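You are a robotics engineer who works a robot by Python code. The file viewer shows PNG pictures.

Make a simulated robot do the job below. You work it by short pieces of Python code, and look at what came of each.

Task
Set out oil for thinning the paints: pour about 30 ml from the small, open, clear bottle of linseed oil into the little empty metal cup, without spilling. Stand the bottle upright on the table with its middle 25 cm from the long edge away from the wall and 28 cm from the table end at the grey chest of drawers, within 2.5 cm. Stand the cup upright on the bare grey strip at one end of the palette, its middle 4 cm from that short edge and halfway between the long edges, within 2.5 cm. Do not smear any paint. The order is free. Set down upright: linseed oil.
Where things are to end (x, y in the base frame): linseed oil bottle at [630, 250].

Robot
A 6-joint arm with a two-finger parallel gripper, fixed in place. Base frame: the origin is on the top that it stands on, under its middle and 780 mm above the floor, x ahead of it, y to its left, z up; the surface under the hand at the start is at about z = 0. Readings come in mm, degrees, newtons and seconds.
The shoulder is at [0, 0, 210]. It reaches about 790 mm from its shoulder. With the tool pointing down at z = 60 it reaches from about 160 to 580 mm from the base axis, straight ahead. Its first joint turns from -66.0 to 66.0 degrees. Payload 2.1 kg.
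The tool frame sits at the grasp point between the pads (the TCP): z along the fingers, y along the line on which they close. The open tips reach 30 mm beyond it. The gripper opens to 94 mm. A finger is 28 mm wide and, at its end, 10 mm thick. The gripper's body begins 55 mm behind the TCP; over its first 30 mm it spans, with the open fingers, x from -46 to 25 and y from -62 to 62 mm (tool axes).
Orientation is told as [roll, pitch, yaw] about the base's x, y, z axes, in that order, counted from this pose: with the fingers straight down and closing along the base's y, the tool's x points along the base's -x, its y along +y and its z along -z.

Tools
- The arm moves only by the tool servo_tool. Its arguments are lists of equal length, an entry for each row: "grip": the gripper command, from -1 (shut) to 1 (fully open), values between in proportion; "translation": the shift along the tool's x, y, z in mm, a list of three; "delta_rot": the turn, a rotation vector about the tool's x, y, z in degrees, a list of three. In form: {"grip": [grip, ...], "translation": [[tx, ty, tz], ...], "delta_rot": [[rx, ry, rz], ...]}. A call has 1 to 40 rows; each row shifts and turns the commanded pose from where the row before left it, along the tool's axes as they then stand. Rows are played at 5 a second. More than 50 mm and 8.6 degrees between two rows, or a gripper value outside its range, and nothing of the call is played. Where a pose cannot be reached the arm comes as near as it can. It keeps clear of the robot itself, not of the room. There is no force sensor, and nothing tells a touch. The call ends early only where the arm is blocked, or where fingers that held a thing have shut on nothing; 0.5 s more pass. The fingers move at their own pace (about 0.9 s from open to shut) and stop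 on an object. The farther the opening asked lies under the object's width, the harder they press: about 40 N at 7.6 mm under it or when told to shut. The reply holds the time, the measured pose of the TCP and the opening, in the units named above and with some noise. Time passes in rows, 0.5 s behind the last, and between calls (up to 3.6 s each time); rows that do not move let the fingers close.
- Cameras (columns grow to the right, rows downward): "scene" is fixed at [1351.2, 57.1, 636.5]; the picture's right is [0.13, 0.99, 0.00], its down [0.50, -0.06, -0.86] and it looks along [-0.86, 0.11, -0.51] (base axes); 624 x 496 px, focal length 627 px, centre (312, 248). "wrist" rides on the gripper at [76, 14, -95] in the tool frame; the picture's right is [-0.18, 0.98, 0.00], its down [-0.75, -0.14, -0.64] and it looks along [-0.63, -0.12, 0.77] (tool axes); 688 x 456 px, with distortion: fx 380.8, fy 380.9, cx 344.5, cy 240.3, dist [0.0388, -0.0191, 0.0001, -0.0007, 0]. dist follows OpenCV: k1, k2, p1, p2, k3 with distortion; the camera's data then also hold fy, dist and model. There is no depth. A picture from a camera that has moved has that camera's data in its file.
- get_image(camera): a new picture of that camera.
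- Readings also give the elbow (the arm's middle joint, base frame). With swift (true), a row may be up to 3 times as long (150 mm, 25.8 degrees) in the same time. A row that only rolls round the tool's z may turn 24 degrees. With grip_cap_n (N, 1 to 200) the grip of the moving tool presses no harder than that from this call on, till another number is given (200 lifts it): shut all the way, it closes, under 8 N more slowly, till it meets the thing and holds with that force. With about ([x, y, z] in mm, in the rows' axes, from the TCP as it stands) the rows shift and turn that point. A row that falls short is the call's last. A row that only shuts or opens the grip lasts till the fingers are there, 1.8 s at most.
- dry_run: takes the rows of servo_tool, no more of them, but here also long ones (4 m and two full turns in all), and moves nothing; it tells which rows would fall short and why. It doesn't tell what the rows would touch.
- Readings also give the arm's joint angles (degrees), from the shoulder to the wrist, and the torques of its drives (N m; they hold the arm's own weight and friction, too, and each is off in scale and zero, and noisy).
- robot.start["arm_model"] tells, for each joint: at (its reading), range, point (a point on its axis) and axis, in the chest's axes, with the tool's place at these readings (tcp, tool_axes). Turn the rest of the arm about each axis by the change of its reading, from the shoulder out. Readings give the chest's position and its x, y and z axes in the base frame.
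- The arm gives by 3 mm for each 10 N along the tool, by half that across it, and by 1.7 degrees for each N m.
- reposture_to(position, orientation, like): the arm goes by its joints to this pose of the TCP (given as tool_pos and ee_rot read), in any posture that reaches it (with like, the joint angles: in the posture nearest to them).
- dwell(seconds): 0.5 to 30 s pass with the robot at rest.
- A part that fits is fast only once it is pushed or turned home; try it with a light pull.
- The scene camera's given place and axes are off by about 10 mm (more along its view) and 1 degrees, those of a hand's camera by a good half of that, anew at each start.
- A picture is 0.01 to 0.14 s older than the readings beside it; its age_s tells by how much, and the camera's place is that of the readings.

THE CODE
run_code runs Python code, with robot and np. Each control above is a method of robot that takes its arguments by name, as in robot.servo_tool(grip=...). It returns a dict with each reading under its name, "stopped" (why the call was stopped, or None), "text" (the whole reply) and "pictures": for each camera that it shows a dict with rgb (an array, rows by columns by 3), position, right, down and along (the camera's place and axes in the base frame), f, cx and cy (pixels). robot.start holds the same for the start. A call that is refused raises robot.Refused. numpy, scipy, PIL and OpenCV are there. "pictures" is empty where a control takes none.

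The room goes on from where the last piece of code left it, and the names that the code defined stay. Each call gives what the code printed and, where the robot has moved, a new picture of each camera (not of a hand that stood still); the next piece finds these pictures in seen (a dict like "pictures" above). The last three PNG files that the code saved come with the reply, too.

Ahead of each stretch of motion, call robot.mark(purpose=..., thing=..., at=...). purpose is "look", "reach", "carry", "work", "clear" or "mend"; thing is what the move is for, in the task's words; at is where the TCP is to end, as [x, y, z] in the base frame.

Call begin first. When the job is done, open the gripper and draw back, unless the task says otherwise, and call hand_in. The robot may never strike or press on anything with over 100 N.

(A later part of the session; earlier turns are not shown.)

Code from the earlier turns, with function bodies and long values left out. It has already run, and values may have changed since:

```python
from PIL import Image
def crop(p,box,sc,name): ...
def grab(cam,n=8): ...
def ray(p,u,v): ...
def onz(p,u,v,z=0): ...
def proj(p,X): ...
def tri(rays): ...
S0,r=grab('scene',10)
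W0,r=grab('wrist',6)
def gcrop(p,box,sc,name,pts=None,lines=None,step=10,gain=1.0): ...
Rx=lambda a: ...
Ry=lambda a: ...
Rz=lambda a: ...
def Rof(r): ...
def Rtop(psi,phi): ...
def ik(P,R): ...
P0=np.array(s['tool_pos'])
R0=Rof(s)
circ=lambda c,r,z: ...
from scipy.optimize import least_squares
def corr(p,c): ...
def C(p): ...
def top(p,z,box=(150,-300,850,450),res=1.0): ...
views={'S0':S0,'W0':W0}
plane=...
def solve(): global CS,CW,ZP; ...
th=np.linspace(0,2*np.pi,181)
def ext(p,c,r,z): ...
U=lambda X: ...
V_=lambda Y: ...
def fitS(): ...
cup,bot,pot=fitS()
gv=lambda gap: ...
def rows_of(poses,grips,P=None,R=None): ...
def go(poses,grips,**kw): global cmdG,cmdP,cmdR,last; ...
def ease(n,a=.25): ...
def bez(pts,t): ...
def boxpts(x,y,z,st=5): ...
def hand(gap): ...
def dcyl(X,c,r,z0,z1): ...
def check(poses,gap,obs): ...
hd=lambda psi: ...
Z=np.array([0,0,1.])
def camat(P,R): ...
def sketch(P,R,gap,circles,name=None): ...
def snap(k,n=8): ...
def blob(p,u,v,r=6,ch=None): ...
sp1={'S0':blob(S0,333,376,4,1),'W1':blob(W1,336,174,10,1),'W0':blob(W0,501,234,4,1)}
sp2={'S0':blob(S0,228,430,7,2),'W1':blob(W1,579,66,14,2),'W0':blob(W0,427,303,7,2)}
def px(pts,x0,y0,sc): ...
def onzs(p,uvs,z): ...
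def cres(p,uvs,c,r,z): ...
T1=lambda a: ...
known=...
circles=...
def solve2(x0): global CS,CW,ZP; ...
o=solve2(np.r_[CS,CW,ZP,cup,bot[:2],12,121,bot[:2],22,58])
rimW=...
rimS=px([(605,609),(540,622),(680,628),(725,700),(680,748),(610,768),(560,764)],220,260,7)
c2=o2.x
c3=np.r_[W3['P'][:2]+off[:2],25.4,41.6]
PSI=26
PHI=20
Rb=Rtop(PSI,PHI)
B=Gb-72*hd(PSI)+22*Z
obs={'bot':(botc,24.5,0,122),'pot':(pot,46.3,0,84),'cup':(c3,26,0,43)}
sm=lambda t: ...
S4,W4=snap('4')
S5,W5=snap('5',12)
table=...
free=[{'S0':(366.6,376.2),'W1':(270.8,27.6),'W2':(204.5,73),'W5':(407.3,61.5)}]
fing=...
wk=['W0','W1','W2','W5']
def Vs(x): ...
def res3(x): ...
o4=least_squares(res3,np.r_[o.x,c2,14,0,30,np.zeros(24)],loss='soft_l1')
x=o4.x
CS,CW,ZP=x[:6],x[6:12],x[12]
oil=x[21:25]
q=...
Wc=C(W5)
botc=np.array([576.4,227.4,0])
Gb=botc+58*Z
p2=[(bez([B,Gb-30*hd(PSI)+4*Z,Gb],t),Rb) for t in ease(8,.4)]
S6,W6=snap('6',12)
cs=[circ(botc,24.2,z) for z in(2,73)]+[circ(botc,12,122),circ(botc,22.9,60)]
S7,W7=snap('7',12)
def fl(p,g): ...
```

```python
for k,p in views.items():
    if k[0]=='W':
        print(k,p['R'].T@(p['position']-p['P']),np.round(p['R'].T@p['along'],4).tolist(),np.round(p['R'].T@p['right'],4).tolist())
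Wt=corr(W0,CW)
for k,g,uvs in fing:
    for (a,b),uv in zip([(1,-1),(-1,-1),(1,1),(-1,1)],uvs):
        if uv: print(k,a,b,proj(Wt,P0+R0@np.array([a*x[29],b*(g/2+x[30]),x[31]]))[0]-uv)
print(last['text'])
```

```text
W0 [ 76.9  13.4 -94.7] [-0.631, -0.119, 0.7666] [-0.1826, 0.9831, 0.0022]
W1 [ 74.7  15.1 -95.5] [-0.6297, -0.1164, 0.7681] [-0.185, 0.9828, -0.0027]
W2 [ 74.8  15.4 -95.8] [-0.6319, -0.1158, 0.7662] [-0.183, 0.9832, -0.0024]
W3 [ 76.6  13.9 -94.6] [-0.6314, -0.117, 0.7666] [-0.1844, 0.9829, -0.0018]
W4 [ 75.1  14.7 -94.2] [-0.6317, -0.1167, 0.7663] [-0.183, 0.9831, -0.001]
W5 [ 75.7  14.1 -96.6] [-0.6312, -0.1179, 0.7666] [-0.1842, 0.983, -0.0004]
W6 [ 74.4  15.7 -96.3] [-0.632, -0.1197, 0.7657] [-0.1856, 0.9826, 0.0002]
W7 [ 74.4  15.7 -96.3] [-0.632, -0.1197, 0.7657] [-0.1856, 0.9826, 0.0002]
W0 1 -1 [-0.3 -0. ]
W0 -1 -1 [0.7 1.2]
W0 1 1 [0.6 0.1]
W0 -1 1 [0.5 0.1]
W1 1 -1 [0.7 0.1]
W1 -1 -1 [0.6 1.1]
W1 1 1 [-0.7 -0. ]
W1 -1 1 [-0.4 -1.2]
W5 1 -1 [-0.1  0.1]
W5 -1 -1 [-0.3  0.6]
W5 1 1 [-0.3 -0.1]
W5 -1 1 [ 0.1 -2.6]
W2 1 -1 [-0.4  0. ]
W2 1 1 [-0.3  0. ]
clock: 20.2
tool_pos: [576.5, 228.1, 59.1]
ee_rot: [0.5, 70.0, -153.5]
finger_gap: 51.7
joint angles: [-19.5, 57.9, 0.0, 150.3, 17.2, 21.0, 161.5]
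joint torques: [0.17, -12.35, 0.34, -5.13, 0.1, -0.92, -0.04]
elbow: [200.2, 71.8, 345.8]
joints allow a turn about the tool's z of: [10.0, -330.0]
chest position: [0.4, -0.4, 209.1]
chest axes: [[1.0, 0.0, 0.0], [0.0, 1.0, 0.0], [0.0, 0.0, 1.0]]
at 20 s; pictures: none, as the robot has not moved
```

```python
mW=px([(520,60),(400,72),(300,105),(215,158),(120,255),(92,350),(112,425),(200,495),(310,522),(620,458),(705,392),(760,325),(790,235),(760,150),(690,95)],230,0,5)
Wc=C(W7)
for z in(121,122,123):
    q=least_squares(lambda c:cres(Wc,mW,c,c[2],z),[576,226,12]); print(z,q.x,np.abs(q.fun).max())
Wc5=C(W5); ax=np.array([576.2,227.7,0])
for uv in px([(685,160),(720,205),(760,265),(800,325),(820,375),(826,420),(834,600),(412,230),(400,290),(388,360),(380,420),(381,480),(440,665)],200,0,4):
    o_,d=ray(Wc5,*uv); zs=np.arange(40,110,5.); X=o_+d*((zs-o_[2])/d[2])[:,None]; print(np.linalg.norm(X[:,:2]-ax[:2],axis=1))
print(zs)
def Vmodel(prof,H=122):
    zz=np.arange(prof[0][0]+.25,H,.5); rr=np.interp(zz,*zip(*prof)); rl=prof[-1][1]
    def V(t,head=0):
        t=np.radians(t); w0=rl-((H-zz)*np.cos(t)+head)/np.sin(t); a=np.clip(w0/rr,-1,1)
        return (rr**2*(np.arccos(a)-a*np.sqrt(1-a*a))).sum()*.5/1000
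    return V,lambda h:(np.pi*rr**2)[zz<h].sum()*.5/1000
for prof in ([(2,23),(78,23),(103,11),(122,11)],[(3,22),(76,22),(102,10),(122,10)]):
    V,Vh=Vmodel(prof); print('V0',Vh(60),'full',Vh(122),{t:round(V(t),1) for t in (60,65,70,72,74,76,78,80,82,84,86,88,90)})
```

```text
121 [578.4 225.1  12.3] 1.4147907303293656
122 [577.1 224.2  12. ] 1.4147906694497427
123 [575.8 223.3  11.7] 1.414790411441574
[91.2 83.5 75.9 68.2 60.6 53.  45.5 38.1 30.9 24.  17.9 13.6 13.1 16.7]
[79.8 72.6 65.5 58.4 51.3 44.4 37.6 31.  24.9 19.7 16.2 15.7 18.4 23.2]
[66.4 59.9 53.5 47.1 40.9 35.  29.5 24.6 20.8 18.8 19.2 21.9 26.1 31.3]
[55.1 49.3 43.7 38.4 33.4 29.  25.4 23.  22.2 23.2 25.7 29.5 34.  39. ]
[46.8 41.8 37.  32.7 28.9 26.  24.3 24.  25.1 27.5 30.9 35.  39.6 44.5]
[39.9 35.5 31.6 28.3 25.9 24.5 24.4 25.6 28.  31.2 35.  39.3 43.9 48.7]
[24.3 24.7 25.9 27.8 30.3 33.3 36.5 40.1 43.8 47.7 51.7 55.8 59.9 64.2]
[91.3 83.6 75.9 68.3 60.7 53.1 45.6 38.2 31.  24.2 18.1 13.9 13.4 17. ]
[79.  71.9 64.8 57.7 50.7 43.8 37.1 30.6 24.6 19.6 16.4 16.1 18.9 23.8]
[66.1 59.6 53.2 46.9 40.8 34.9 29.4 24.6 21.  19.2 19.7 22.3 26.5 31.7]
[56.3 50.4 44.7 39.3 34.1 29.5 25.6 22.9 21.8 22.6 25.  28.6 33.1 38.2]
[46.9 41.9 37.1 32.8 29.  26.1 24.3 23.9 25.  27.4 30.8 34.9 39.5 44.4]
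[25.6 25.1 25.6 26.9 28.9 31.5 34.6 38.  41.7 45.5 49.6 53.7 57.9 62.2]
[ 40.  45.  50.  55.  60.  65.  70.  75.  80.  85.  90.  95. 100. 105.]
V0 96.39034579744198 full 157.16722028267168 {60: np.float64(144.9), 65: np.float64(138.1), 70: np.float64(127.4), 72: np.float64(121.3), 74: np.float64(113.6), 76: np.float64(104.1), 78: np.float64(93.7), 80: np.float64(82.8), 82: np.float64(71.8), 84: np.float64(60.7), 86: np.float64(49.8), 88: np.float64(39.4), 90: np.float64(29.4)}
V0 86.67025812723521 full 139.1721920625678 {60: np.float64(130.8), 65: np.float64(125.5), 70: np.float64(116.8), 72: np.float64(111.8), 74: np.float64(105.4), 76: np.float64(97.3), 78: np.float64(87.9), 80: np.float64(77.9), 82: np.float64(67.6), 84: np.float64(57.2), 86: np.float64(47.0), 88: np.float64(37.1), 90: np.float64(27.8)}
at 20 s; pictures: none, as the robot has not moved
```

```python
rim4=px([(435,216),(295,262),(245,312),(200,380),(185,450),(193,525),(230,608),(298,672),(360,697),(425,704),(512,689),(580,653),(640,587),(672,470),(655,375),(590,278),(520,236)],220,80,3)
rim5=px([(335,441),(232,497),(255,540),(340,563),(400,450),(430,472),(445,502),(410,549),(265,458)],220,230,7)
q=least_squares(lambda c:np.r_[cres(C(W4),rim4,c,c[2],c[3])/3,cres(C(S5),rim5,c,c[2],c[3])],c3); print(q.x,q.fun); cupP=q.x
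q=least_squares(lambda c:cres(C(S5),rim5,c,c[2],43),c3[:3]); print(q.x,q.fun); cupS=np.r_[q.x,43]
ub=Rb.T@Z; wb=Rb.T@hd(PSI); yb=np.array([0,1.,0])
LIP=63*ub+11*wb+1.0*yb
bpts=np.array([(z-59)*ub+r*(np.cos(a)*wb+np.sin(a)*yb) for z in np.arange(0,122.1,2) for r in [np.interp(z,[0,74,80,98,106,107,122],[24.3,24.3,22,14.5,14.5,12,12])] for a in np.linspace(0,2*np.pi,24,endpoint=False)])
PP=28
aim=np.array([507.3,102.3,0])-4*hd(PP)
def pourpose(t):
    R=Rtop(PP,PHI+t); a=np.radians(t)
    lz=max(57,25+122*np.cos(a)+13.3*np.sin(a))
    return aim+lz*Z-R@LIP,R
obs={'pot':obs['pot'],'cup':(cupP,26,0,43.5)}
def checkb(poses,verbose=False):
    for P,R in poses:
        X=P+bpts@R.T; H=P+hand(52)@R.T
        print(P,'tilt',round(np.degrees(np.arccos((R@ub)[2])),1),'lip',P+R@LIP,'zmin',X[:,2].min().round(1),H[:,2].min().round(1),{k:(float(dcyl(X,*o).round(1)),float(dcyl(H,*o).round(1))) for k,o in obs.items()},ik(P,R)[[1,3,4,5,6]])
E,RE=pourpose(72)
ts=ease(28,.3)
tl=lambda t:72*np.clip((t-.12)/.88,0,1)**1.25
path=[(bez([Gb,Gb+45*Z,Gb+50*Z-90*hd(45),E+22*Z,E+8*Z,E],t),Rtop(PSI+(PP-PSI)*t,PHI+tl(t))) for t in ts]
checkb(path); print(); pp=[pourpose(t) for t in (74,76,78,80,82,84,86,88,90)]; checkb(pp)
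print(robot.dry_run(**rows_of(path+pp,-1))['text'])
```

```text
[507.4 101.7  25.2  42.5] [ 0.3 -0.2 -0.6 -0.  -0.  -0.1  0.1  0.2  0.  -0.2 -0.1  0.2  0.4  0.1
 -0.1  0.1  0.  -0.  -0.7 -0.8 -0.2  0.3  0.   0.5  0.5 -0.2]
[508.1 102.7  25. ] [ 0.   0.1 -0.3 -0.1  0.1 -0.3  0.   0.4  0.2]
code20:19: RuntimeWarning: invalid value encountered in arccos
  print(P,'tilt',round(np.degrees(np.arccos((R@ub)[2])),1),'lip',P+R@LIP,'zmin',X[:,2].min().round(1),H[:,2].min().round(1),{k:(float(dcyl(X,*o).round(1)),float(dcyl(H,*o).round(1))) for k,o in obs.items()},ik(P,R)[[1,3,4,5,6]])
[576.4 227.4  58.7] tilt nan lip [586.7 231.3 121.7] zmin -0.3 34.3 {'pot': (32.1, 15.4), 'cup': (93.2, 26.0)} [ 58.  150.2  16.9  20.9 161.9]
[576.3 227.3  60.7] tilt nan lip [586.6 231.2 123.7] zmin 1.7 36.3 {'pot': (32.1, 15.4), 'cup': (93.1, 27.7)} [ 57.6 150.   17.   21.  161.8]
[575.9 226.9  63.8] tilt nan lip [586.3 230.9 126.8] zmin 4.8 39.4 {'pot': (32.3, 15.6), 'cup': (92.6, 30.3)} [ 56.9 149.7  17.2  21.  161.7]
[575.  225.9  68. ] tilt 0.0 lip [585.3 229.9 131. ] zmin 9.0 43.6 {'pot': (32.7, 16.0), 'cup': (91.3, 33.2)} [ 55.9 149.4  17.6  21.  161.3]
[573.  223.9  72.8] tilt nan lip [583.3 227.9 135.8] zmin 13.8 48.4 {'pot': (33.8, 17.0), 'cup': (88.6, 36.5)} [ 54.7 149.2  18.2  21.1 160.6]
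[569.6 220.3  78. ] tilt 0.0 lip [579.9 224.3 141. ] zmin 19.0 53.6 {'pot': (35.7, 18.9), 'cup': (83.8, 39.1)} [ 53.1 149.3  19.1  21.2 159.6]
[564.4 214.7  83.1] tilt 1.0 lip [575.7 219.1 145.9] zmin 23.7 59.3 {'pot': (39.4, 22.5), 'cup': (75.7, 41.3)} [ 50.8 149.1  19.6  22.4 159. ]
[556.9 206.5  87.8] tilt 3.3 lip [570.4 212.1 150.1] zmin 27.5 63.1 {'pot': (44.9, 29.4), 'cup': (63.2, 40.1)} [ 47.6 148.5  19.3  24.7 158.9]
[547.2 195.6  91.6] tilt 6.3 lip [563.7 202.7 153. ] zmin 30.3 65.8 {'pot': (53.8, 36.1), 'cup': (47.0, 38.7)} [ 44.  147.7  18.9  27.9 158.8]
[536.6 183.3  94. ] tilt 9.6 lip [556.1 192.  154.3] zmin 31.8 67.0 {'pot': (65.2, 44.5), 'cup': (29.8, 41.3)} [ 40.4 146.9  18.6  31.4 158.5]
[525.3 170.1  95.2] tilt 13.2 lip [548.2 180.5 154. ] zmin 32.2 67.0 {'pot': (78.0, 55.8), 'cup': (12.5, 42.3)} [ 37.  145.9  18.1  35.2 158.1]
[513.9 156.5  95.3] tilt 17.1 lip [540.2 168.6 152.3] zmin 31.8 66.0 {'pot': (91.8, 69.2), 'cup': (-2.4, 30.8)} [ 33.9 144.7  17.6  39.2 157.7]
[502.7 142.8  94.5] tilt 21.1 lip [532.5 156.8 149.3] zmin 30.7 64.2 {'pot': (105.8, 83.8), 'cup': (-7.7, 20.8)} [ 31.2 143.4  16.9  43.3 157.4]
[492.  129.6  93. ] tilt 25.2 lip [525.2 145.4 145.3] zmin 29.2 61.8 {'pot': (119.7, 98.9), 'cup': (-8.4, 18.3)} [ 28.9 141.9  15.9  47.6 157.1]
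[482.2 117.2  90.8] tilt 29.5 lip [518.8 134.8 140.2] zmin 27.5 58.9 {'pot': (133.2, 113.6), 'cup': (-2.2, 15.4)} [ 27.2 140.4  14.8  51.8 156.9]
[473.4 106.   88.2] tilt 33.9 lip [513.2 125.3 134.4] zmin 25.7 55.8 {'pot': (145.7, 127.4), 'cup': (5.8, 12.3)} [ 26.  138.8  13.4  56.2 156.9]
[465.8  96.2  85.4] tilt 38.5 lip [508.7 117.2 127.8] zmin 24.1 52.5 {'pot': (154.8, 139.9), 'cup': (13.8, 13.9)} [ 25.5 137.1  11.8  60.5 157.1]
[459.6  88.   82.3] tilt 43.1 lip [505.4 110.6 120.8] zmin 22.6 49.2 {'pot': (159.8, 150.7), 'cup': (19.7, 16.9)} [ 25.7 135.4  10.   64.9 157.4]
[454.8  81.6  79.2] tilt 47.9 lip [503.2 105.7 113.3] zmin 21.6 46.1 {'pot': (163.4, 159.7), 'cup': (22.6, 17.3)} [ 26.5 133.8   8.1  69.3 158. ]
[451.3  76.9  76.1] tilt 52.7 lip [502.1 102.3 105.6] zmin 21.1 43.3 {'pot': (165.5, 166.8), 'cup': (23.1, 20.4)} [ 28.  132.1   6.2  73.8 158.6]
[449.2  74.1  73.5] tilt 57.1 lip [501.8 100.6  98.5] zmin 21.1 41.2 {'pot': (166.4, 171.1), 'cup': (21.8, 24.1)} [ 29.8 130.5   4.5  77.9 159.3]
[448.2  72.6  71.4] tilt 61.0 lip [502.1  99.9  92.3] zmin 21.6 39.6 {'pot': (166.5, 165.6), 'cup': (20.5, 27.2)} [ 31.7 129.1   3.1  81.5 159.9]
[447.7  71.9  69.7] tilt 64.3 lip [502.5  99.8  87.1] zmin 22.3 38.5 {'pot': (166.1, 160.6), 'cup': (19.6, 29.5)} [ 33.5 127.9   1.9  84.7 160.4]
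[447.5  71.7  68.4] tilt 67.1 lip [503.  100.   82.8] zmin 23.1 37.7 {'pot': (165.6, 156.5), 'cup': (18.4, 31.0)} [ 35.1 126.9   1.   87.2 160.8]
[447.4  71.6  67.5] tilt 69.2 lip [503.4 100.1  79.5] zmin 23.8 37.3 {'pot': (165.2, 153.3), 'cup': (17.3, 32.1)} [ 36.5 126.2   0.3  89.3 161. ]
[447.4  71.6  66.8] tilt 70.8 lip [503.6 100.3  77.2] zmin 24.5 36.7 {'pot': (164.9, 151.1), 'cup': (16.5, 32.8)} [ 37.5 125.6  -0.2  90.7 161.2]
[447.4  71.6  66.5] tilt 71.7 lip [503.7 100.4  75.8] zmin 24.9 36.1 {'pot': (164.7, 149.7), 'cup': (15.9, 33.1)} [ 38.1 125.2  -0.5  91.6 161.3]
[447.4  71.6  66.3] tilt 72.0 lip [503.8 100.4  75.3] zmin 25.0 35.9 {'pot': (164.6, 149.3), 'cup': (15.8, 33.2)} [ 38.3 125.1  -0.6  91.9 161.4]

[447.2  71.5  64.6] tilt 74.0 lip [503.8 100.4  71.4] zmin 25.0 33.7 {'pot': (164.5, 146.5), 'cup': (14.0, 34.0)} [ 39.8 124.6  -1.3  93.8 161.6]
[447.   71.4  62.9] tilt 76.0 lip [503.8 100.4  67.4] zmin 25.0 31.6 {'pot': (164.3, 143.8), 'cup': (12.0, 34.5)} [ 41.3 124.1  -1.9  95.7 161.8]
[446.9  71.3  61. ] tilt 78.0 lip [503.8 100.4  63.4] zmin 25.0 29.4 {'pot': (164.1, 141.3), 'cup': (9.8, 34.9)} [ 42.9 123.5  -2.5  97.6 162. ]
[446.8  71.3  59.2] tilt 80.0 lip [503.8 100.4  59.3] zmin 25.0 27.2 {'pot': (164.0, 139.0), 'cup': (7.4, 35.0)} [ 44.5 123.   -3.1  99.5 162.1]
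[446.9  71.3  59.1] tilt 82.0 lip [503.8 100.4  57. ] zmin 26.9 26.9 {'pot': (163.7, 137.2), 'cup': (6.3, 35.1)} [ 45.9 122.2  -3.6 101.4 162.2]
[447.   71.4  61.4] tilt 84.0 lip [503.8 100.4  57. ] zmin 31.0 28.9 {'pot': (163.5, 136.1), 'cup': (7.2, 35.7)} [ 47.1 120.9  -4.2 103.4 162.3]
[447.1  71.4  63.6] tilt 86.0 lip [503.8 100.4  57. ] zmin 35.2 30.9 {'pot': (163.3, 134.9), 'cup': (8.1, 36.3)} [ 48.4 119.7  -4.8 105.3 162.4]
[447.4  71.6  65.8] tilt 88.0 lip [503.8 100.4  57. ] zmin 39.5 32.9 {'pot': (163.1, 133.9), 'cup': (9.0, 36.9)} [ 49.8 118.5  -5.3 107.2 162.5]
[447.7  71.7  68. ] tilt 90.0 lip [503.8 100.4  57. ] zmin 43.7 35.0 {'pot': (162.8, 132.9), 'cup': (9.9, 37.5)} [ 51.2 117.2  -5.9 109.1 162.5]
every row is in reach
at 20 s; pictures: scene, wrist
```

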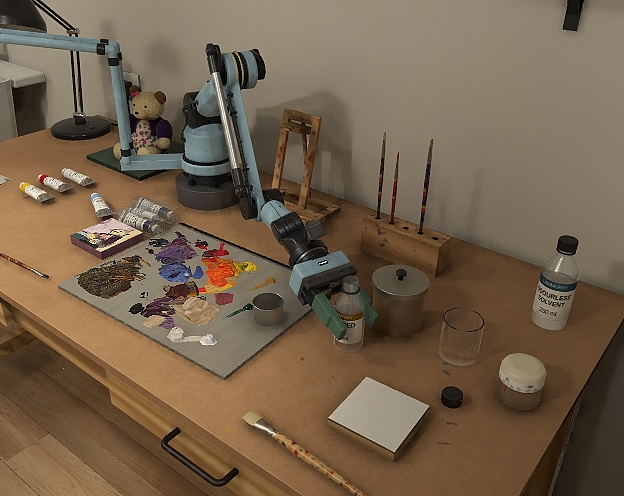

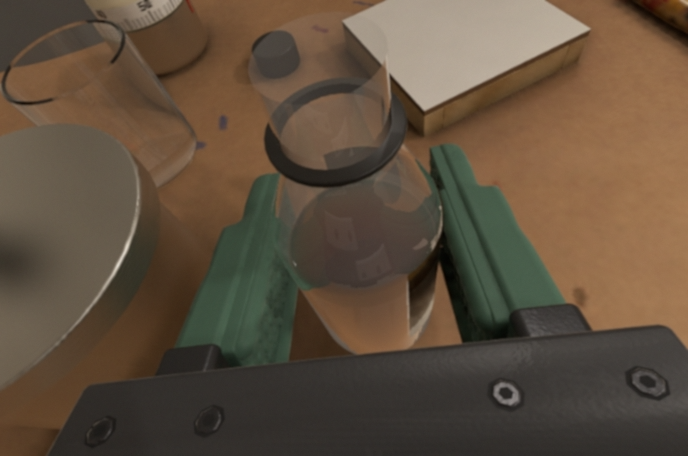

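```python
E,RE=pourpose(68)
tl=lambda t:68*np.clip((t-.12)/.88,0,1)**1.25
ts=np.clip(ease(26,.3),0,1)
path=[(bez([Gb,Gb+55*Z,Gb+70*Z-100*hd(30),E+48*Z+10*hd(118),E+14*Z,E],t),Rtop(PSI+(PP-PSI)*t,PHI+tl(t))) for t in ts]
def minc(poses):
    return {k:(min(dcyl(P+bpts@R.T,*o) for P,R in poses),min(dcyl(P+hand(52)@R.T,*o) for P,R in poses)) for k,o in obs.items()}
m=minc(path); print(m); check(path,52,obs); print([round((P+bpts@R.T)[:,2].min()) for P,R in path])
assert min(min(v) for v in m.values())>10
robot.mark(purpose='carry',thing='bottle of linseed oil',at=E.round(1).tolist())
go(path,-1)
S8,W8=snap('8',16)
def model(p):
    return [p['P']+np.array([(z-59)*ub+r*(np.cos(a)*wb+np.sin(a)*yb)+yb for a in th])@p['R'].T for z,r in((122,12),(2,24))]
gcrop(S8,(200,230,320,340),9,'a.png',gain=1.5,lines=[proj(C(S8),c) for c in model(S8)])
gcrop(W8,(200,0,520,380),3,'b.png',gain=1.5,pts=mW,step=20)
```

```text
{'pot': (np.float64(32.098854359350995), np.float64(15.366881656341768)), 'cup': (np.float64(7.3834290961993325), np.float64(25.998324331926895))}
clear {'pot': np.float64(15.4), 'cup': np.float64(26.0)} zmin 34.5
qmin [-19.6  21.5   0.  126.2   0.7  20.9 157.3] qmax [ -7.1  57.9   0.  150.1  18.8  88.1 161.9]
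[0, 3, 7, 13, 20, 28, 34, 40, 45, 47, 49, 49, 48, 46, 43, 40, 36, 33, 30, 28, 26, 25, 25, 25, 25, 25]
Traceback (most recent call last):
  File "code21", line 9, in <module>
    assert min(min(v) for v in m.values())>10
           ^^^^^^^^^^^^^^^^^^^^^^^^^^^^^^^^^^
AssertionError
at 20 s; pictures: none, as the robot has not moved
```

```python
path=[(bez([Gb,Gb+55*Z,Gb+80*Z-105*hd(28),E+58*Z+16*hd(118),E+14*Z,E],t),Rtop(PSI+(PP-PSI)*t,PHI+tl(t))) for t in ts]
m=minc(path); print(m); check(path,52,obs)
assert min(min(v) for v in m.values())>12
robot.mark(purpose='carry',thing='bottle of linseed oil',at=E.round(1).tolist())
go(path,-1)
S8,W8=snap('8',16)
def model(p):
    return [p['P']+np.array([(z-59)*ub+r*(np.cos(a)*wb+np.sin(a)*yb)+yb for a in th])@p['R'].T for z,r in((122,12),(2,24))]
gcrop(S8,(200,230,320,340),9,'a.png',gain=1.5,lines=[proj(C(S8),c) for c in model(S8)])
gcrop(W8,(200,0,520,380),3,'b.png',gain=1.5,pts=mW,step=20)
```

```text
{'pot': (np.float64(32.098427002783325), np.float64(15.366467844832428)), 'cup': (np.float64(14.41117912601675), np.float64(26.24803210868582))}
clear {'pot': np.float64(15.4), 'cup': np.float64(26.2)} zmin 34.5
qmin [-19.6  20.2   0.  126.2   0.7  20.9 157.7] qmax [ -7.3  57.9   0.  150.1  18.7  88.1 161.9]
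t 25.5 stop None pos [447.6, 72.1, 69.7] err [-0.5  0.2  0.1] rot err [-0.1 -0.  -0. ] gap 51.7 q [-8.7, 35.5, 0.0, 126.2, 0.6, 88.0, 160.8] tq [-0.3, -10.71, 0.2, -6.24, 0.0, 0.12, 0.0]
at 26 s; pictures: scene, wrist, a.png, b.png
```

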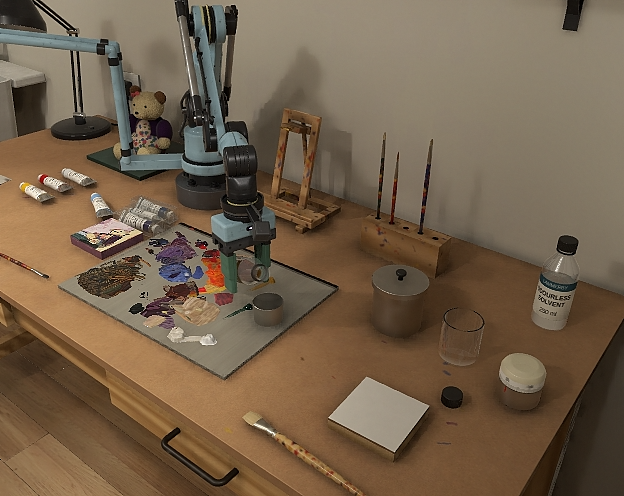

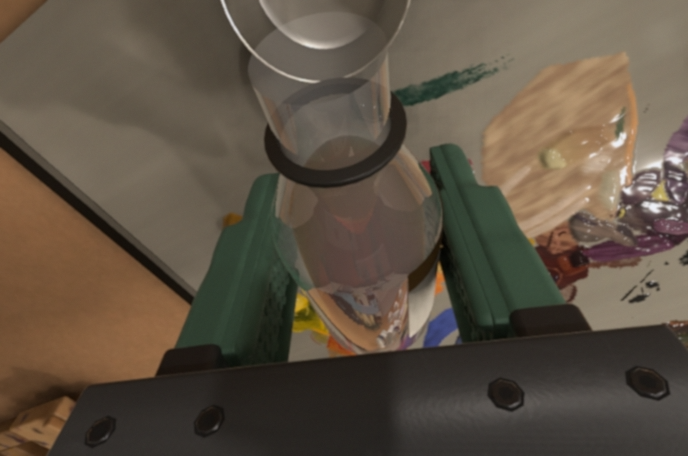

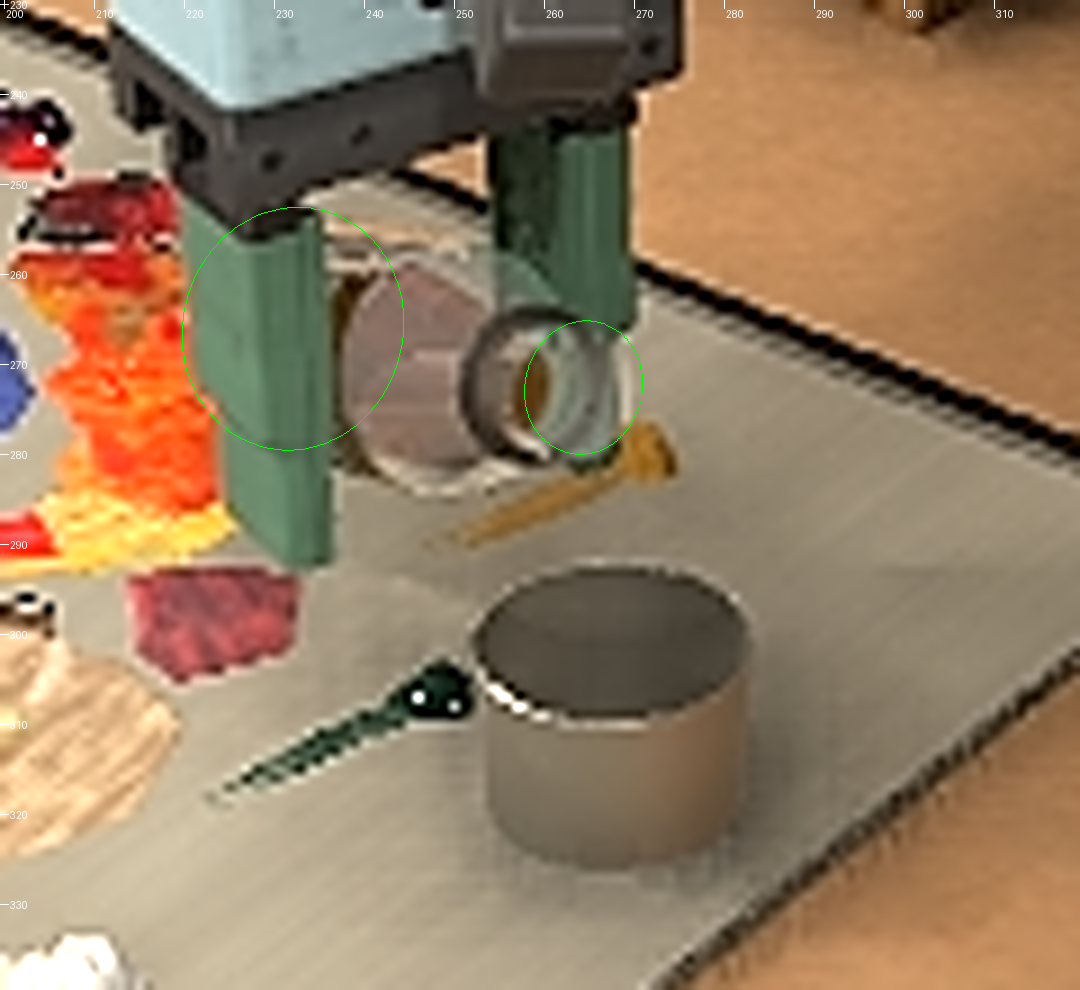

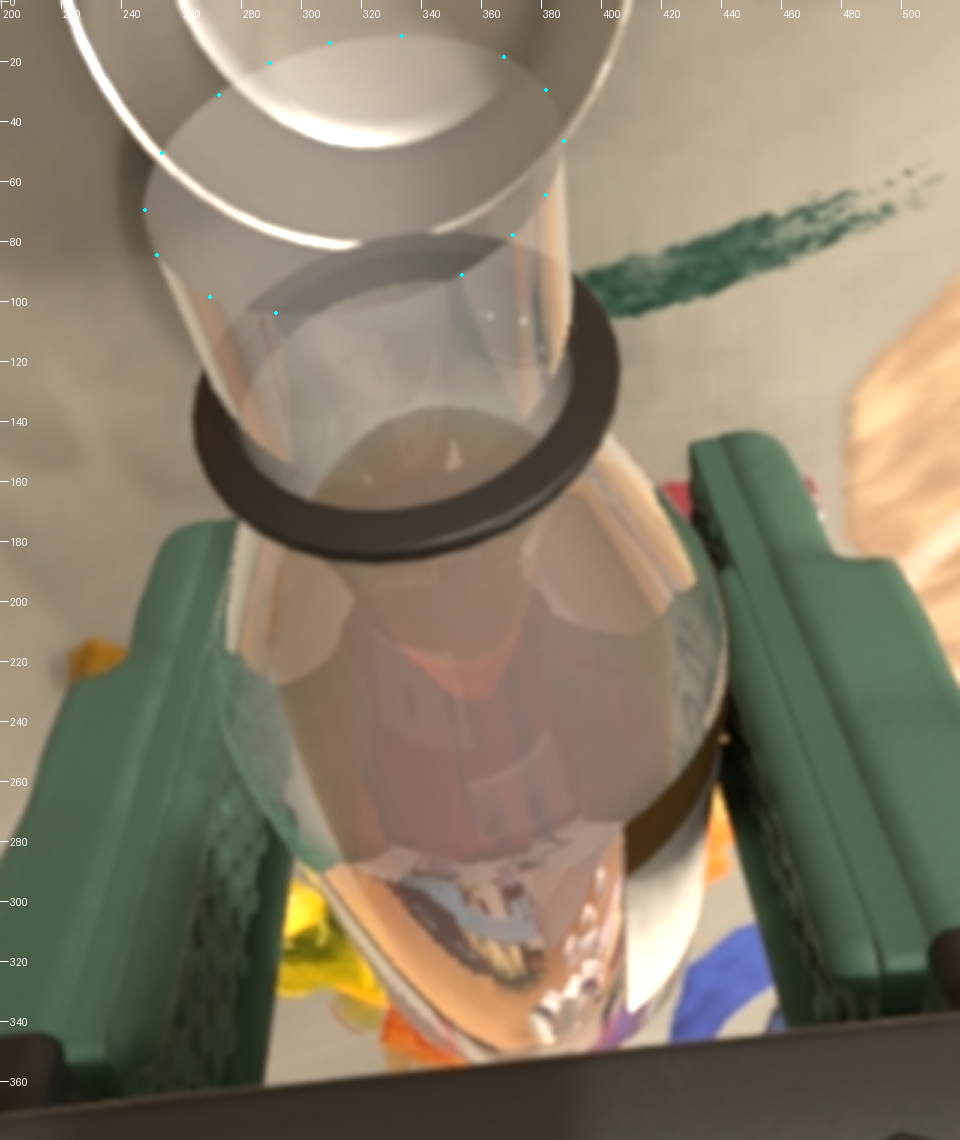

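```python
def axes(p): return np.stack([p['right'],p['down'],p['along']],1)
def ride(X,p,p0=W7):
    a,b=C(p0),C(p); return (np.array(X)-a['position'])@axes(a)@axes(b).T+b['position']
rim8=px([(68,5),(90,60),(125,118),(170,168),(230,212),(290,238),(345,246),(440,232),(500,197),(560,143),(608,68),(628,10)],200,0,3)
q=least_squares(lambda c:cres(C(W8),rim8,c,25.2,c[2]),[507,102,43]); print('cup',q.x,np.abs(q.fun).max())
m7=np.array([577.1,224.2,122]); lip7=m7+11*hd(26)
l8=ride(lip7,W8); print('lip',l8,'rel',Rz(-PP)@(l8-q.x))
# oil front in bottle coordinates
o_,d=ray(C(W7),*px([(455,407)],200,0,3)[0])
for z in(84,87,90,93,96):
    X=o_+d*(z-o_[2])/d[2]; r=(X-m7)@hd(26); t=np.radians(68); hd_=-((122-z)*np.cos(t)+(r-11)*np.sin(t))
    V,Vh=Vmodel([(2,23),(76,23),(103,11),(122,11)]); print(z,round(r,1),round(np.interp(z,[76,103],[23,11]),1),round(V(68,hd_),1))
```

```text
cup [507.7 101.4  44.5] 0.9844098199460829
lip [505.2  97.9  82.5] rel [-3.8 -1.9 38.1]
84 18.9 19.4 60.0
87 15.8 18.1 74.5
90 12.7 16.8 89.2
93 9.7 15.4 103.1
96 6.6 14.1 115.6
at 26 s; pictures: none, as the robot has not moved
```

```python
prof=[(2,23),(74,23),(80,21),(86,18),(100,11.5),(104,11),(122,11)]
V,Vh=Vmodel(prof)
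from scipy.optimize import brentq
def surf(t,vol=None,z0=None):
    a=np.radians(t)
    if z0 is None:
        h=brentq(lambda h:V(t,h)-vol,-130,30); z0=122-(11*np.sin(a)-h)/np.cos(a)
    zz=np.arange(2,122,.1); rr=np.interp(zz,*zip(*prof)); w=(zz-z0)/np.tan(a); ok=abs(w)<rr
    zz,rr,w=zz[ok],rr[ok],w[ok]; y=np.sqrt(rr**2-w**2)
    f=lambda s:m7+(zz-122)[:,None]*Z+w[:,None]*hd(26)+s*y[:,None]*hd(116)
    return np.vstack([f(1),f(-1)[::-1]])
L=[surf(68,96),surf(68,60)]
gcrop(W8,(250,60,470,370),4,'a.png',gain=1.9,lines=[proj(C(W7),c) for c in L],step=20)
d=W8['fl']; e=np.clip((d-np.array([60,45,40]))*3.2,0,255)
gcrop({'fl':e},(250,60,470,370),4,'b.png',step=20)
gcrop(S8,(215,245,280,295),14,'c.png',gain=1.5,lines=[proj(C(S8),ride(c,W8)) for c in L])
```

```text
at 26 s; pictures: a.png, b.png, c.png
```

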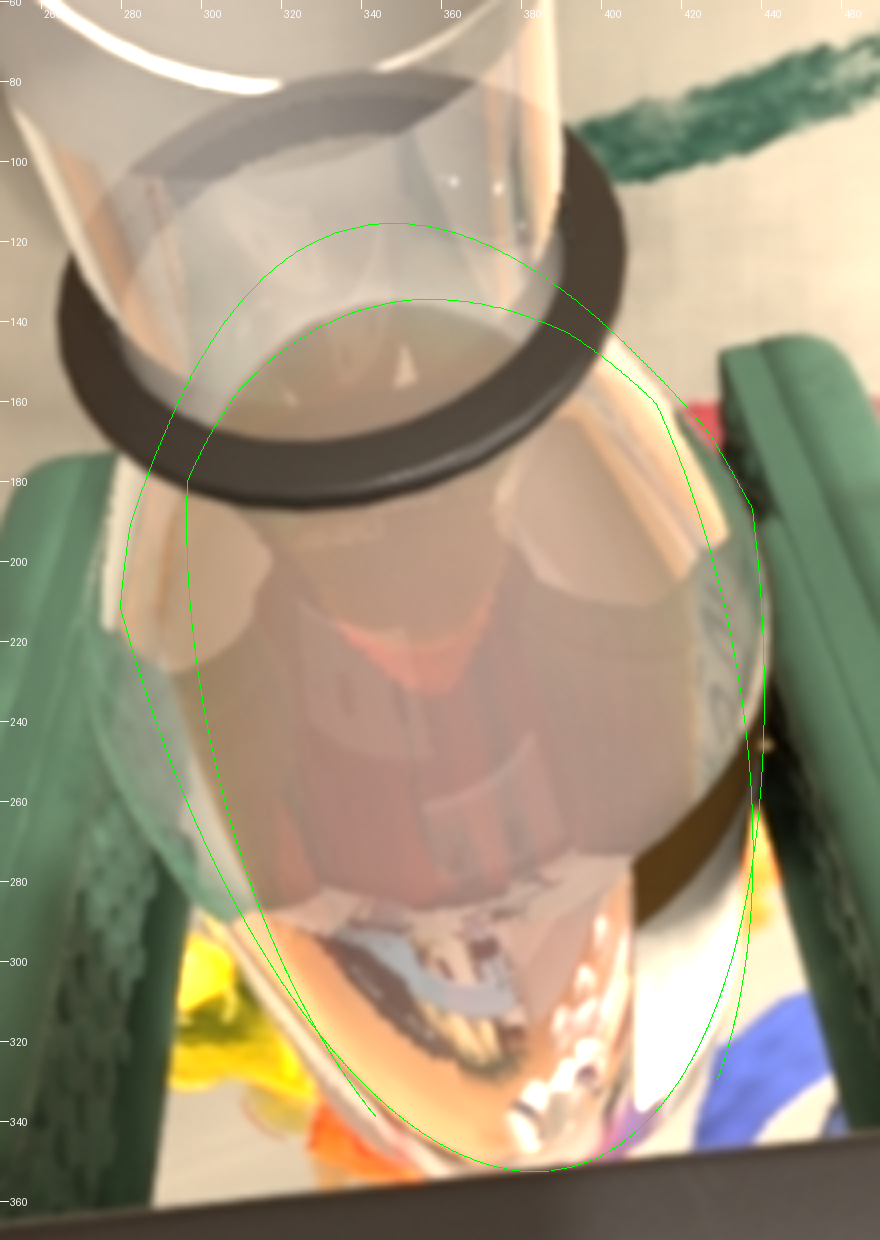

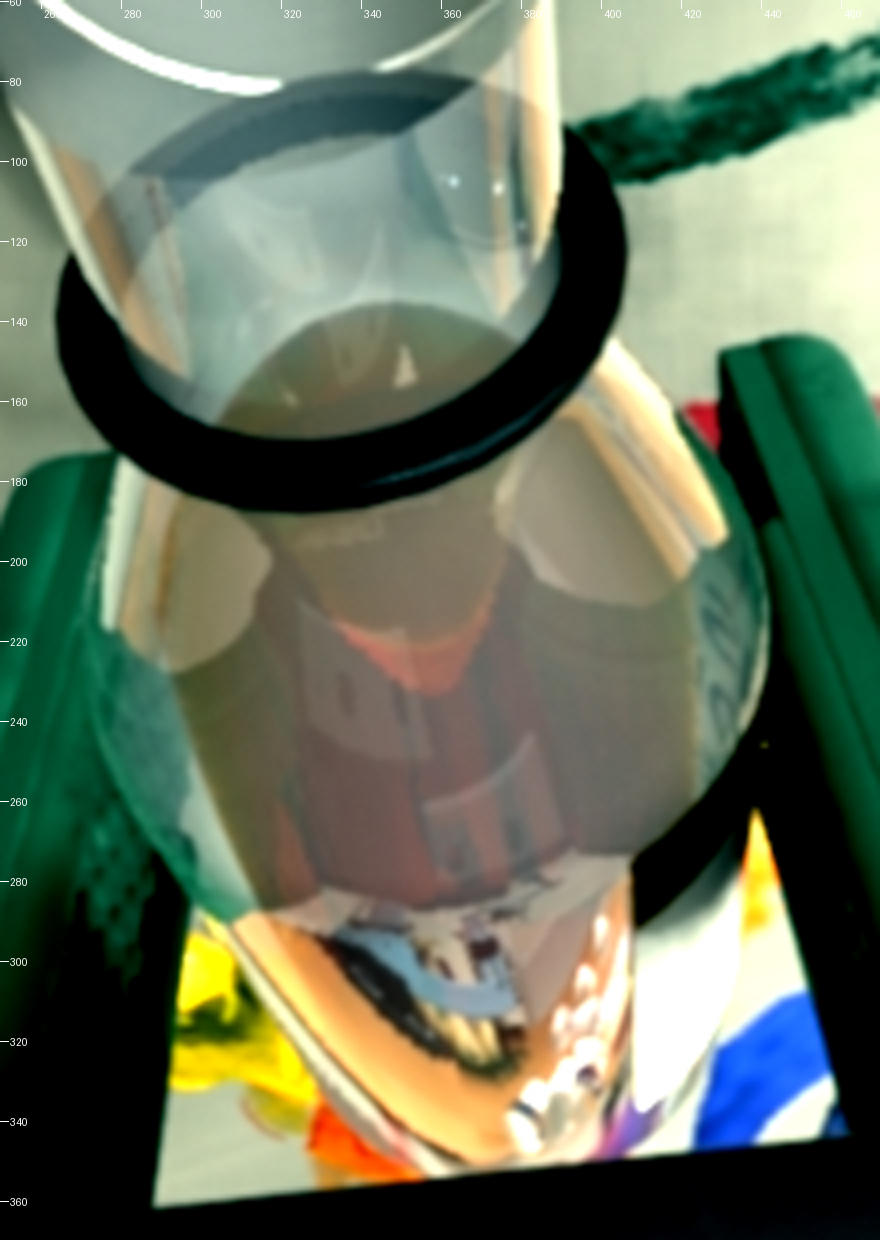

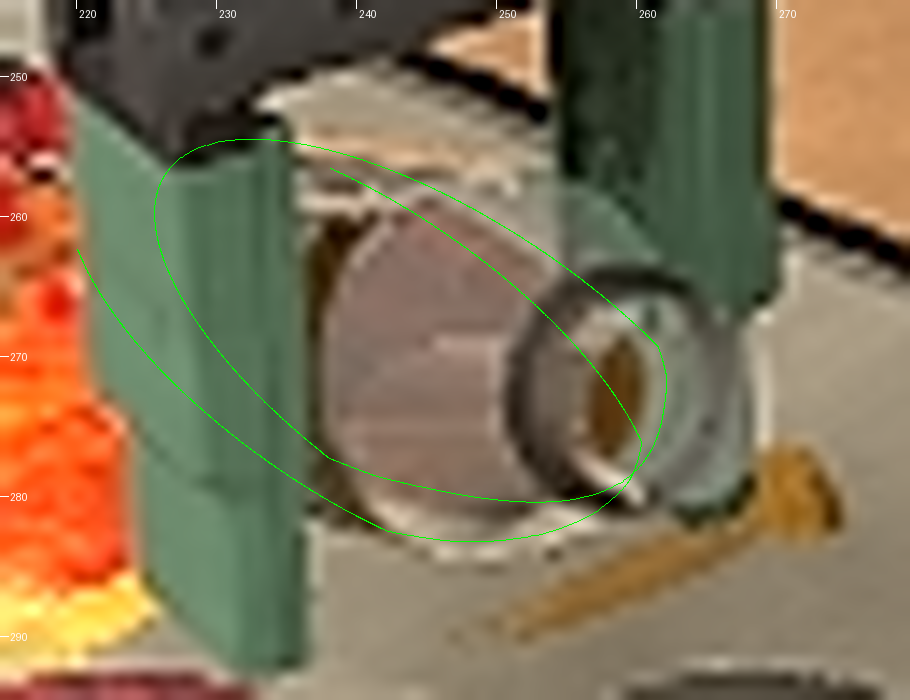

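```python
d=W7['fl']; e=np.clip((d-np.array([50,40,35]))*3.6,0,255)
gcrop({'fl':e},(250,130,470,370),5,'b.png',step=20)
o8=np.array(px([(395,302),(320,320),(260,368),(218,422),(470,318),(512,340),(178,510),(163,580),(166,650),(190,750),(220,830),(252,905),(697,680),(695,760),(690,610),(600,425)],250,60,4))
Wc=C(W7)
for z0 in (38,44,50,56,60):
    a=np.radians(68); nrm=np.cos(a)*Z-np.sin(a)*hd(26); p0=m7+(z0-122)*Z; out=[]
    for uv in o8:
        o_,d=ray(Wc,*uv); X=o_+d*((p0-o_)@nrm)/(d@nrm); r=X-m7; yy=r@hd(116)-(122-X[2])*0.035
        out.append((round(X[2]),round(np.hypot(r@hd(26),yy)*np.sign(yy),1)))
    print(z0,sorted([(a,float(b)) for a,b in out]))
d=W5['fl']; e=np.clip((d-np.array([55,40,30]))*3.2,0,255)
gcrop({'fl':e},(270,40,430,250),5,'a.png',step=20)
```

```text
38 [(33, 20.4), (42, -21.2), (42, 21.3), (50, -22.1), (51, 22.4), (57, -22.5), (60, 23.1), (67, 23.0), (72, 22.0), (73, -20.8), (78, 20.5), (80, -19.6), (82, -19.2), (82, 19.6), (84, -18.8), (84, 19.0)]
44 [(36, 20.0), (44, 20.6), (45, -20.8), (53, -21.5), (53, 21.5), (59, -21.8), (63, 22.0), (69, 21.7), (74, 20.6), (75, -19.6), (80, 18.9), (82, -18.1), (83, 17.9), (84, -17.6), (86, -17.1), (86, 17.2)]
50 [(39, 19.7), (47, 20.0), (48, -20.5), (55, -21.0), (56, 20.6), (62, -21.1), (65, 20.9), (71, 20.5), (76, 19.3), (77, -18.4), (82, 17.4), (84, -16.6), (85, 16.2), (86, -16.0), (87, 15.5), (88, -15.4)]
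56 [(41, 19.4), (50, -20.3), (50, 19.5), (58, -20.6), (58, 19.9), (64, -20.5), (67, 19.9), (73, 19.3), (78, 18.0), (79, -17.3), (84, 15.9), (86, -15.2), (87, 14.6), (88, -14.4), (89, -13.7), (89, 13.7)]
60 [(43, 19.3), (52, -20.2), (52, 19.3), (59, -20.4), (60, 19.5), (65, -20.1), (69, 19.3), (74, 18.6), (79, 17.1), (80, -16.7), (85, 14.9), (87, -14.3), (88, 13.5), (89, -13.4), (90, 12.6), (91, -12.5)]
at 26 s; pictures: b.png, a.png
```

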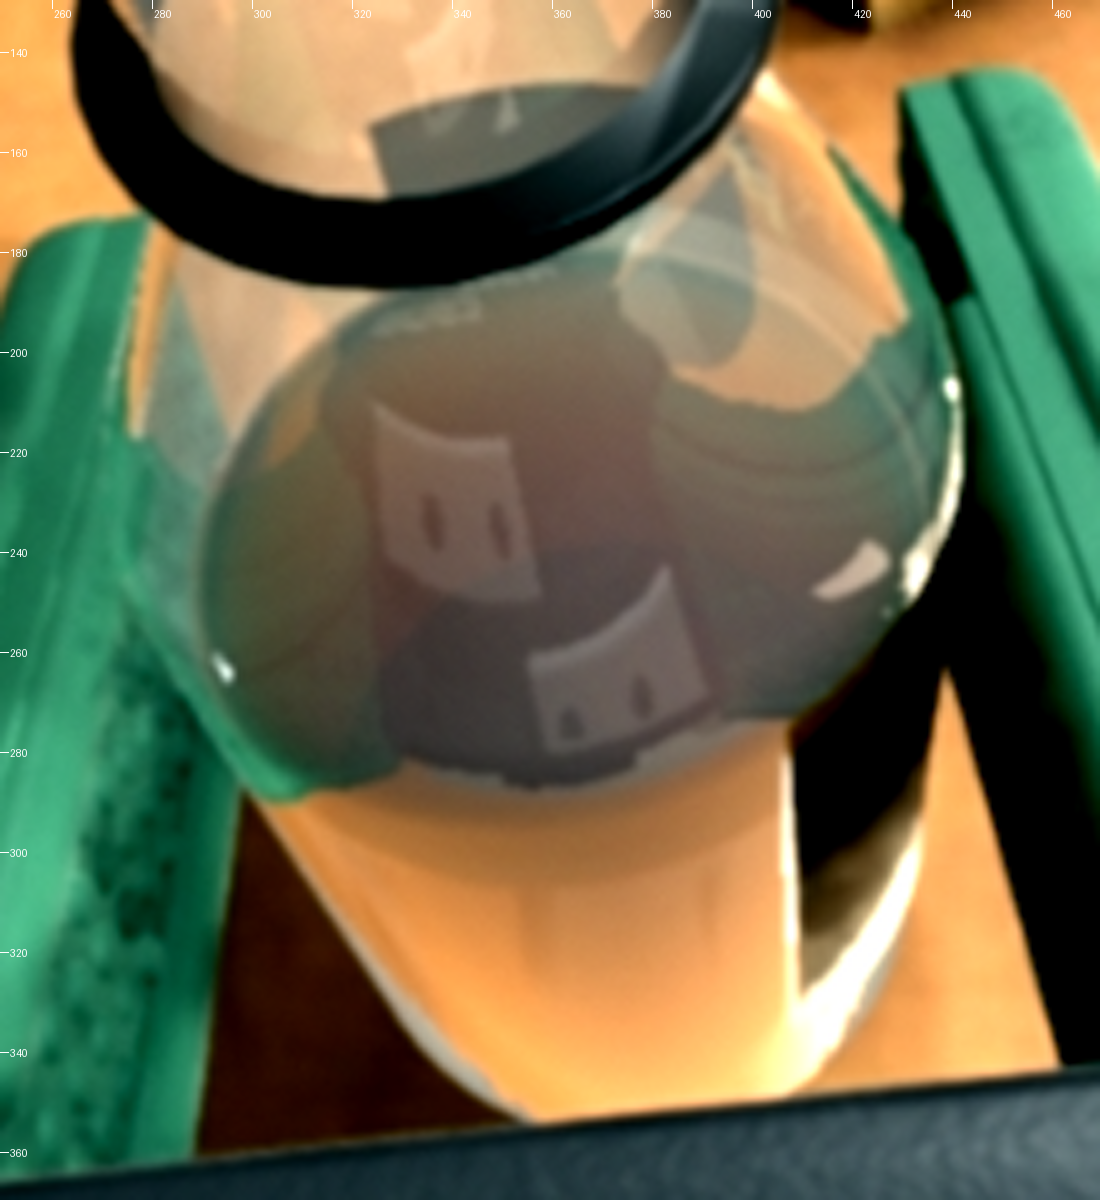

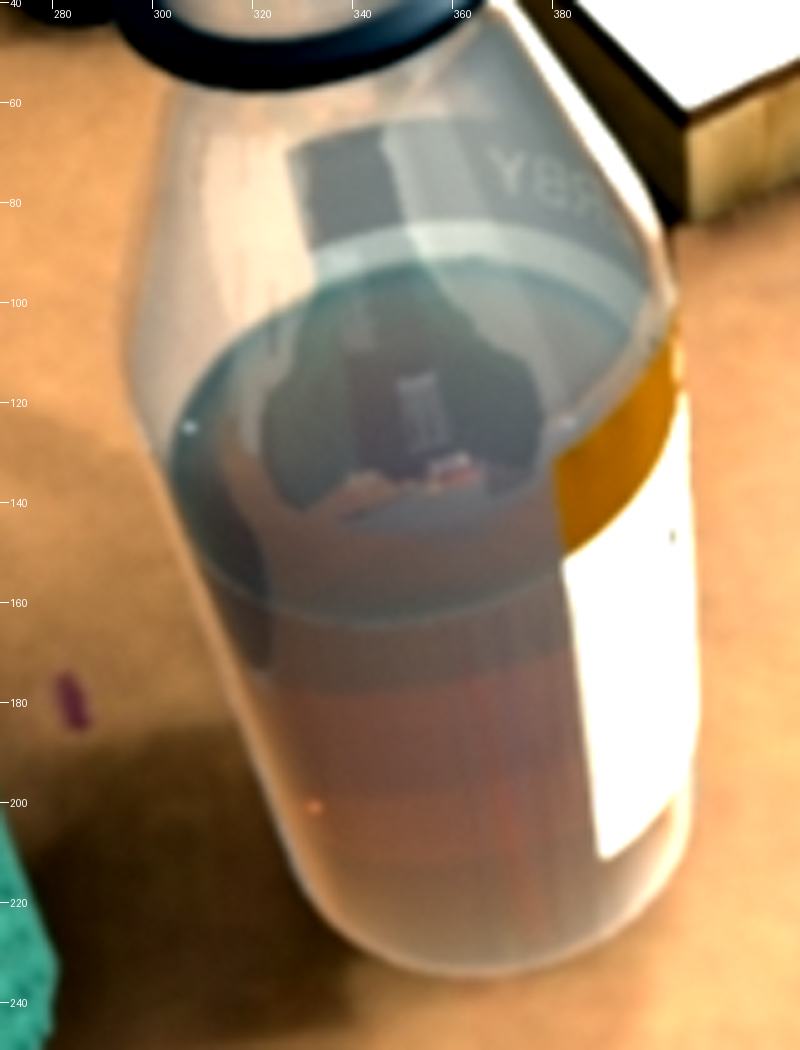

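```python
aim=aim+1.0*hd(118)
path=[pourpose(t) for t in (68.7,70,71.8,73.6,75.2,76.4,77.4,78.2,78.9,79.5,80)]
robot.mark(purpose='work',thing='pour linseed oil into the metal cup',at=pourpose(84)[0].round(1).tolist())
go(path,-1)
def show(k):
    S,W=snap(k,12)
    gcrop(S,(235,265,300,330),12,'a.png',gain=1.9,step=5)
    gcrop(W,(200,0,480,220),4,'b.png',gain=1.6,step=20)
    return S,W
S9,W9=show('9')
```

```text
t 28.6 stop None pos [445.8, 71.6, 58.3] err [-0.6 -0.6 -0.9] rot err [-0.  -0.1 -0.1] gap 51.7 q [-10.4, 44.3, 0.0, 123.2, -3.1, 99.4, 162.3] tq [0.24, -11.66, 0.5, -6.24, 0.03, 0.24, -0.06]
at 29 s; pictures: scene, wrist, a.png, b.png
```

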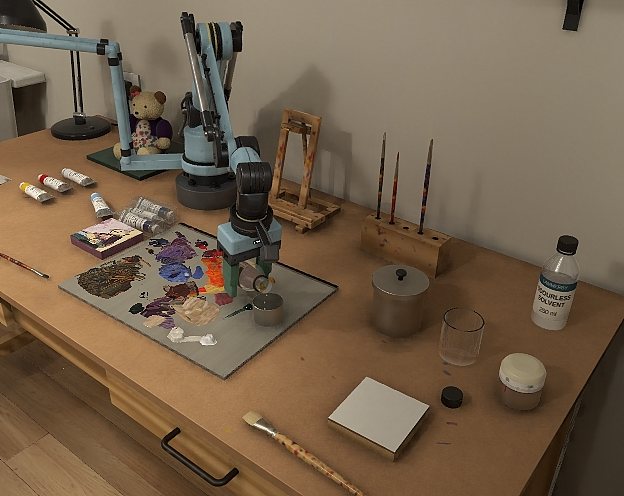

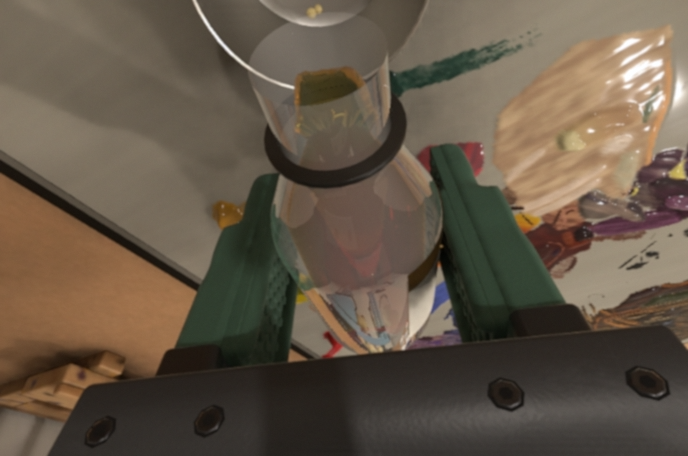

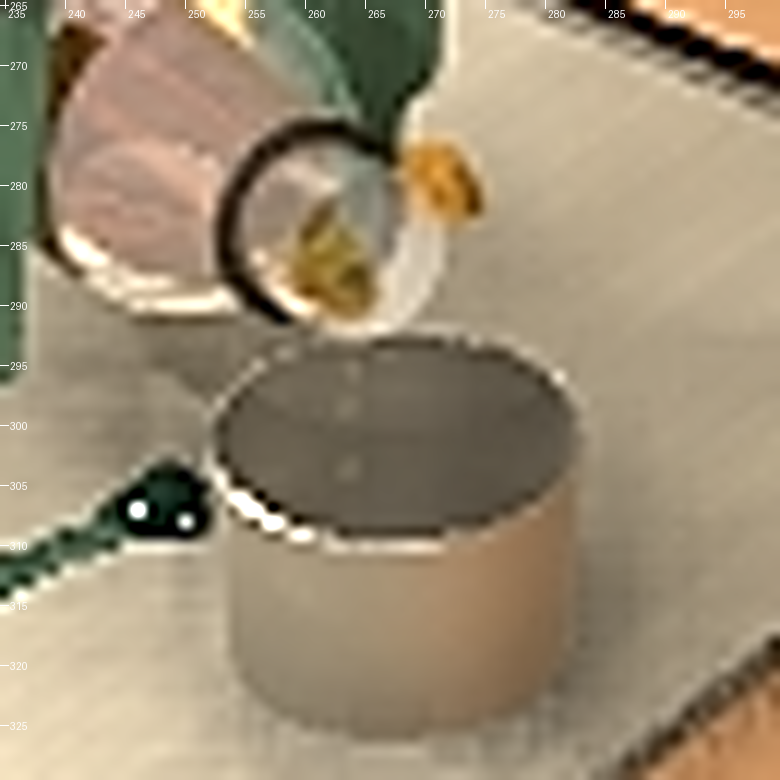

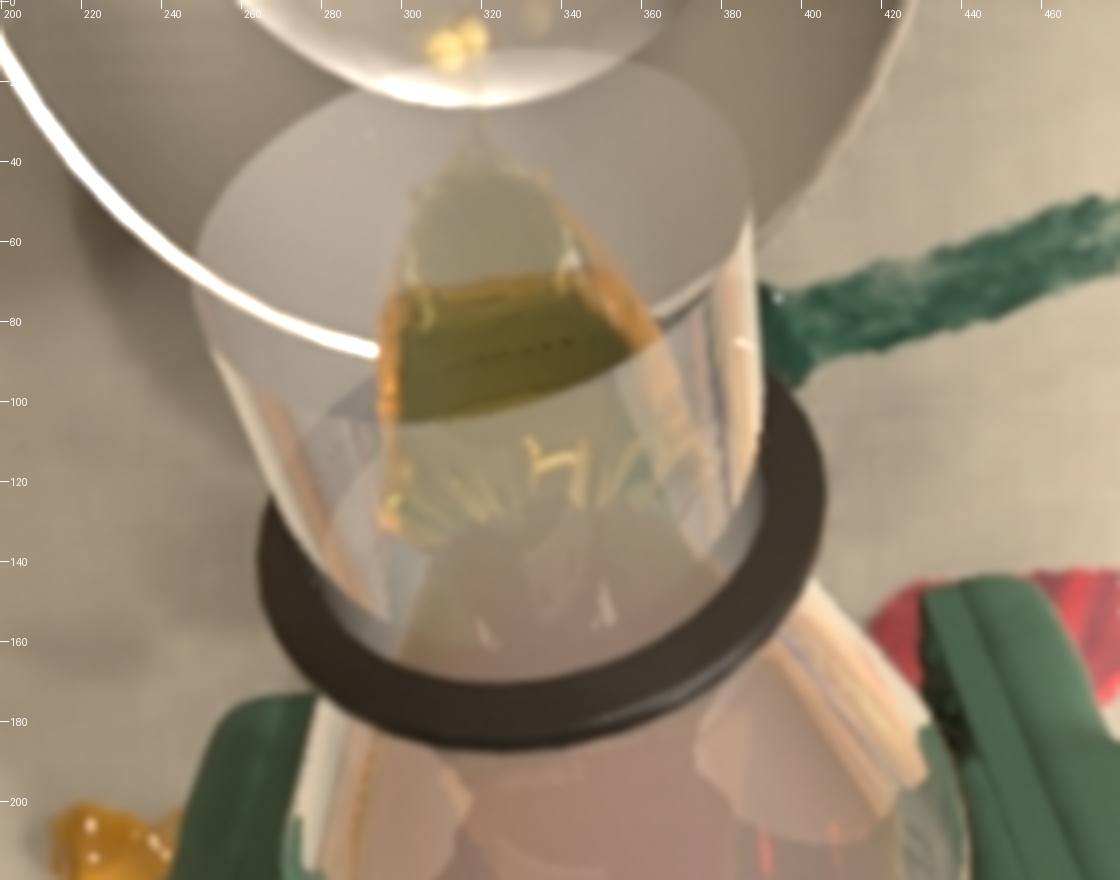

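```python
S10,W10=snap('10',16)
def strip(ps,box,sc,name,lo,hi,vert=False):
    ims=[]
    for p in ps:
        gcrop({'fl':(p['fl']-np.array(lo))*255/(np.array(hi)-np.array(lo))},box,sc,'t.png',step=5 if sc>6 else 20); ims.append(np.array(Image.open('t.png')))
    import os; os.remove('t.png')
    Image.fromarray((np.vstack if vert else np.hstack)(ims)).save(name)
strip([S8,S9,S10],(248,280,288,315),12,'a.png',20,110)
strip([W8,W9,W10],(190,0,440,100),4,'b.png',50,170,True)
```

```text
at 29 s; pictures: a.png, b.png
```

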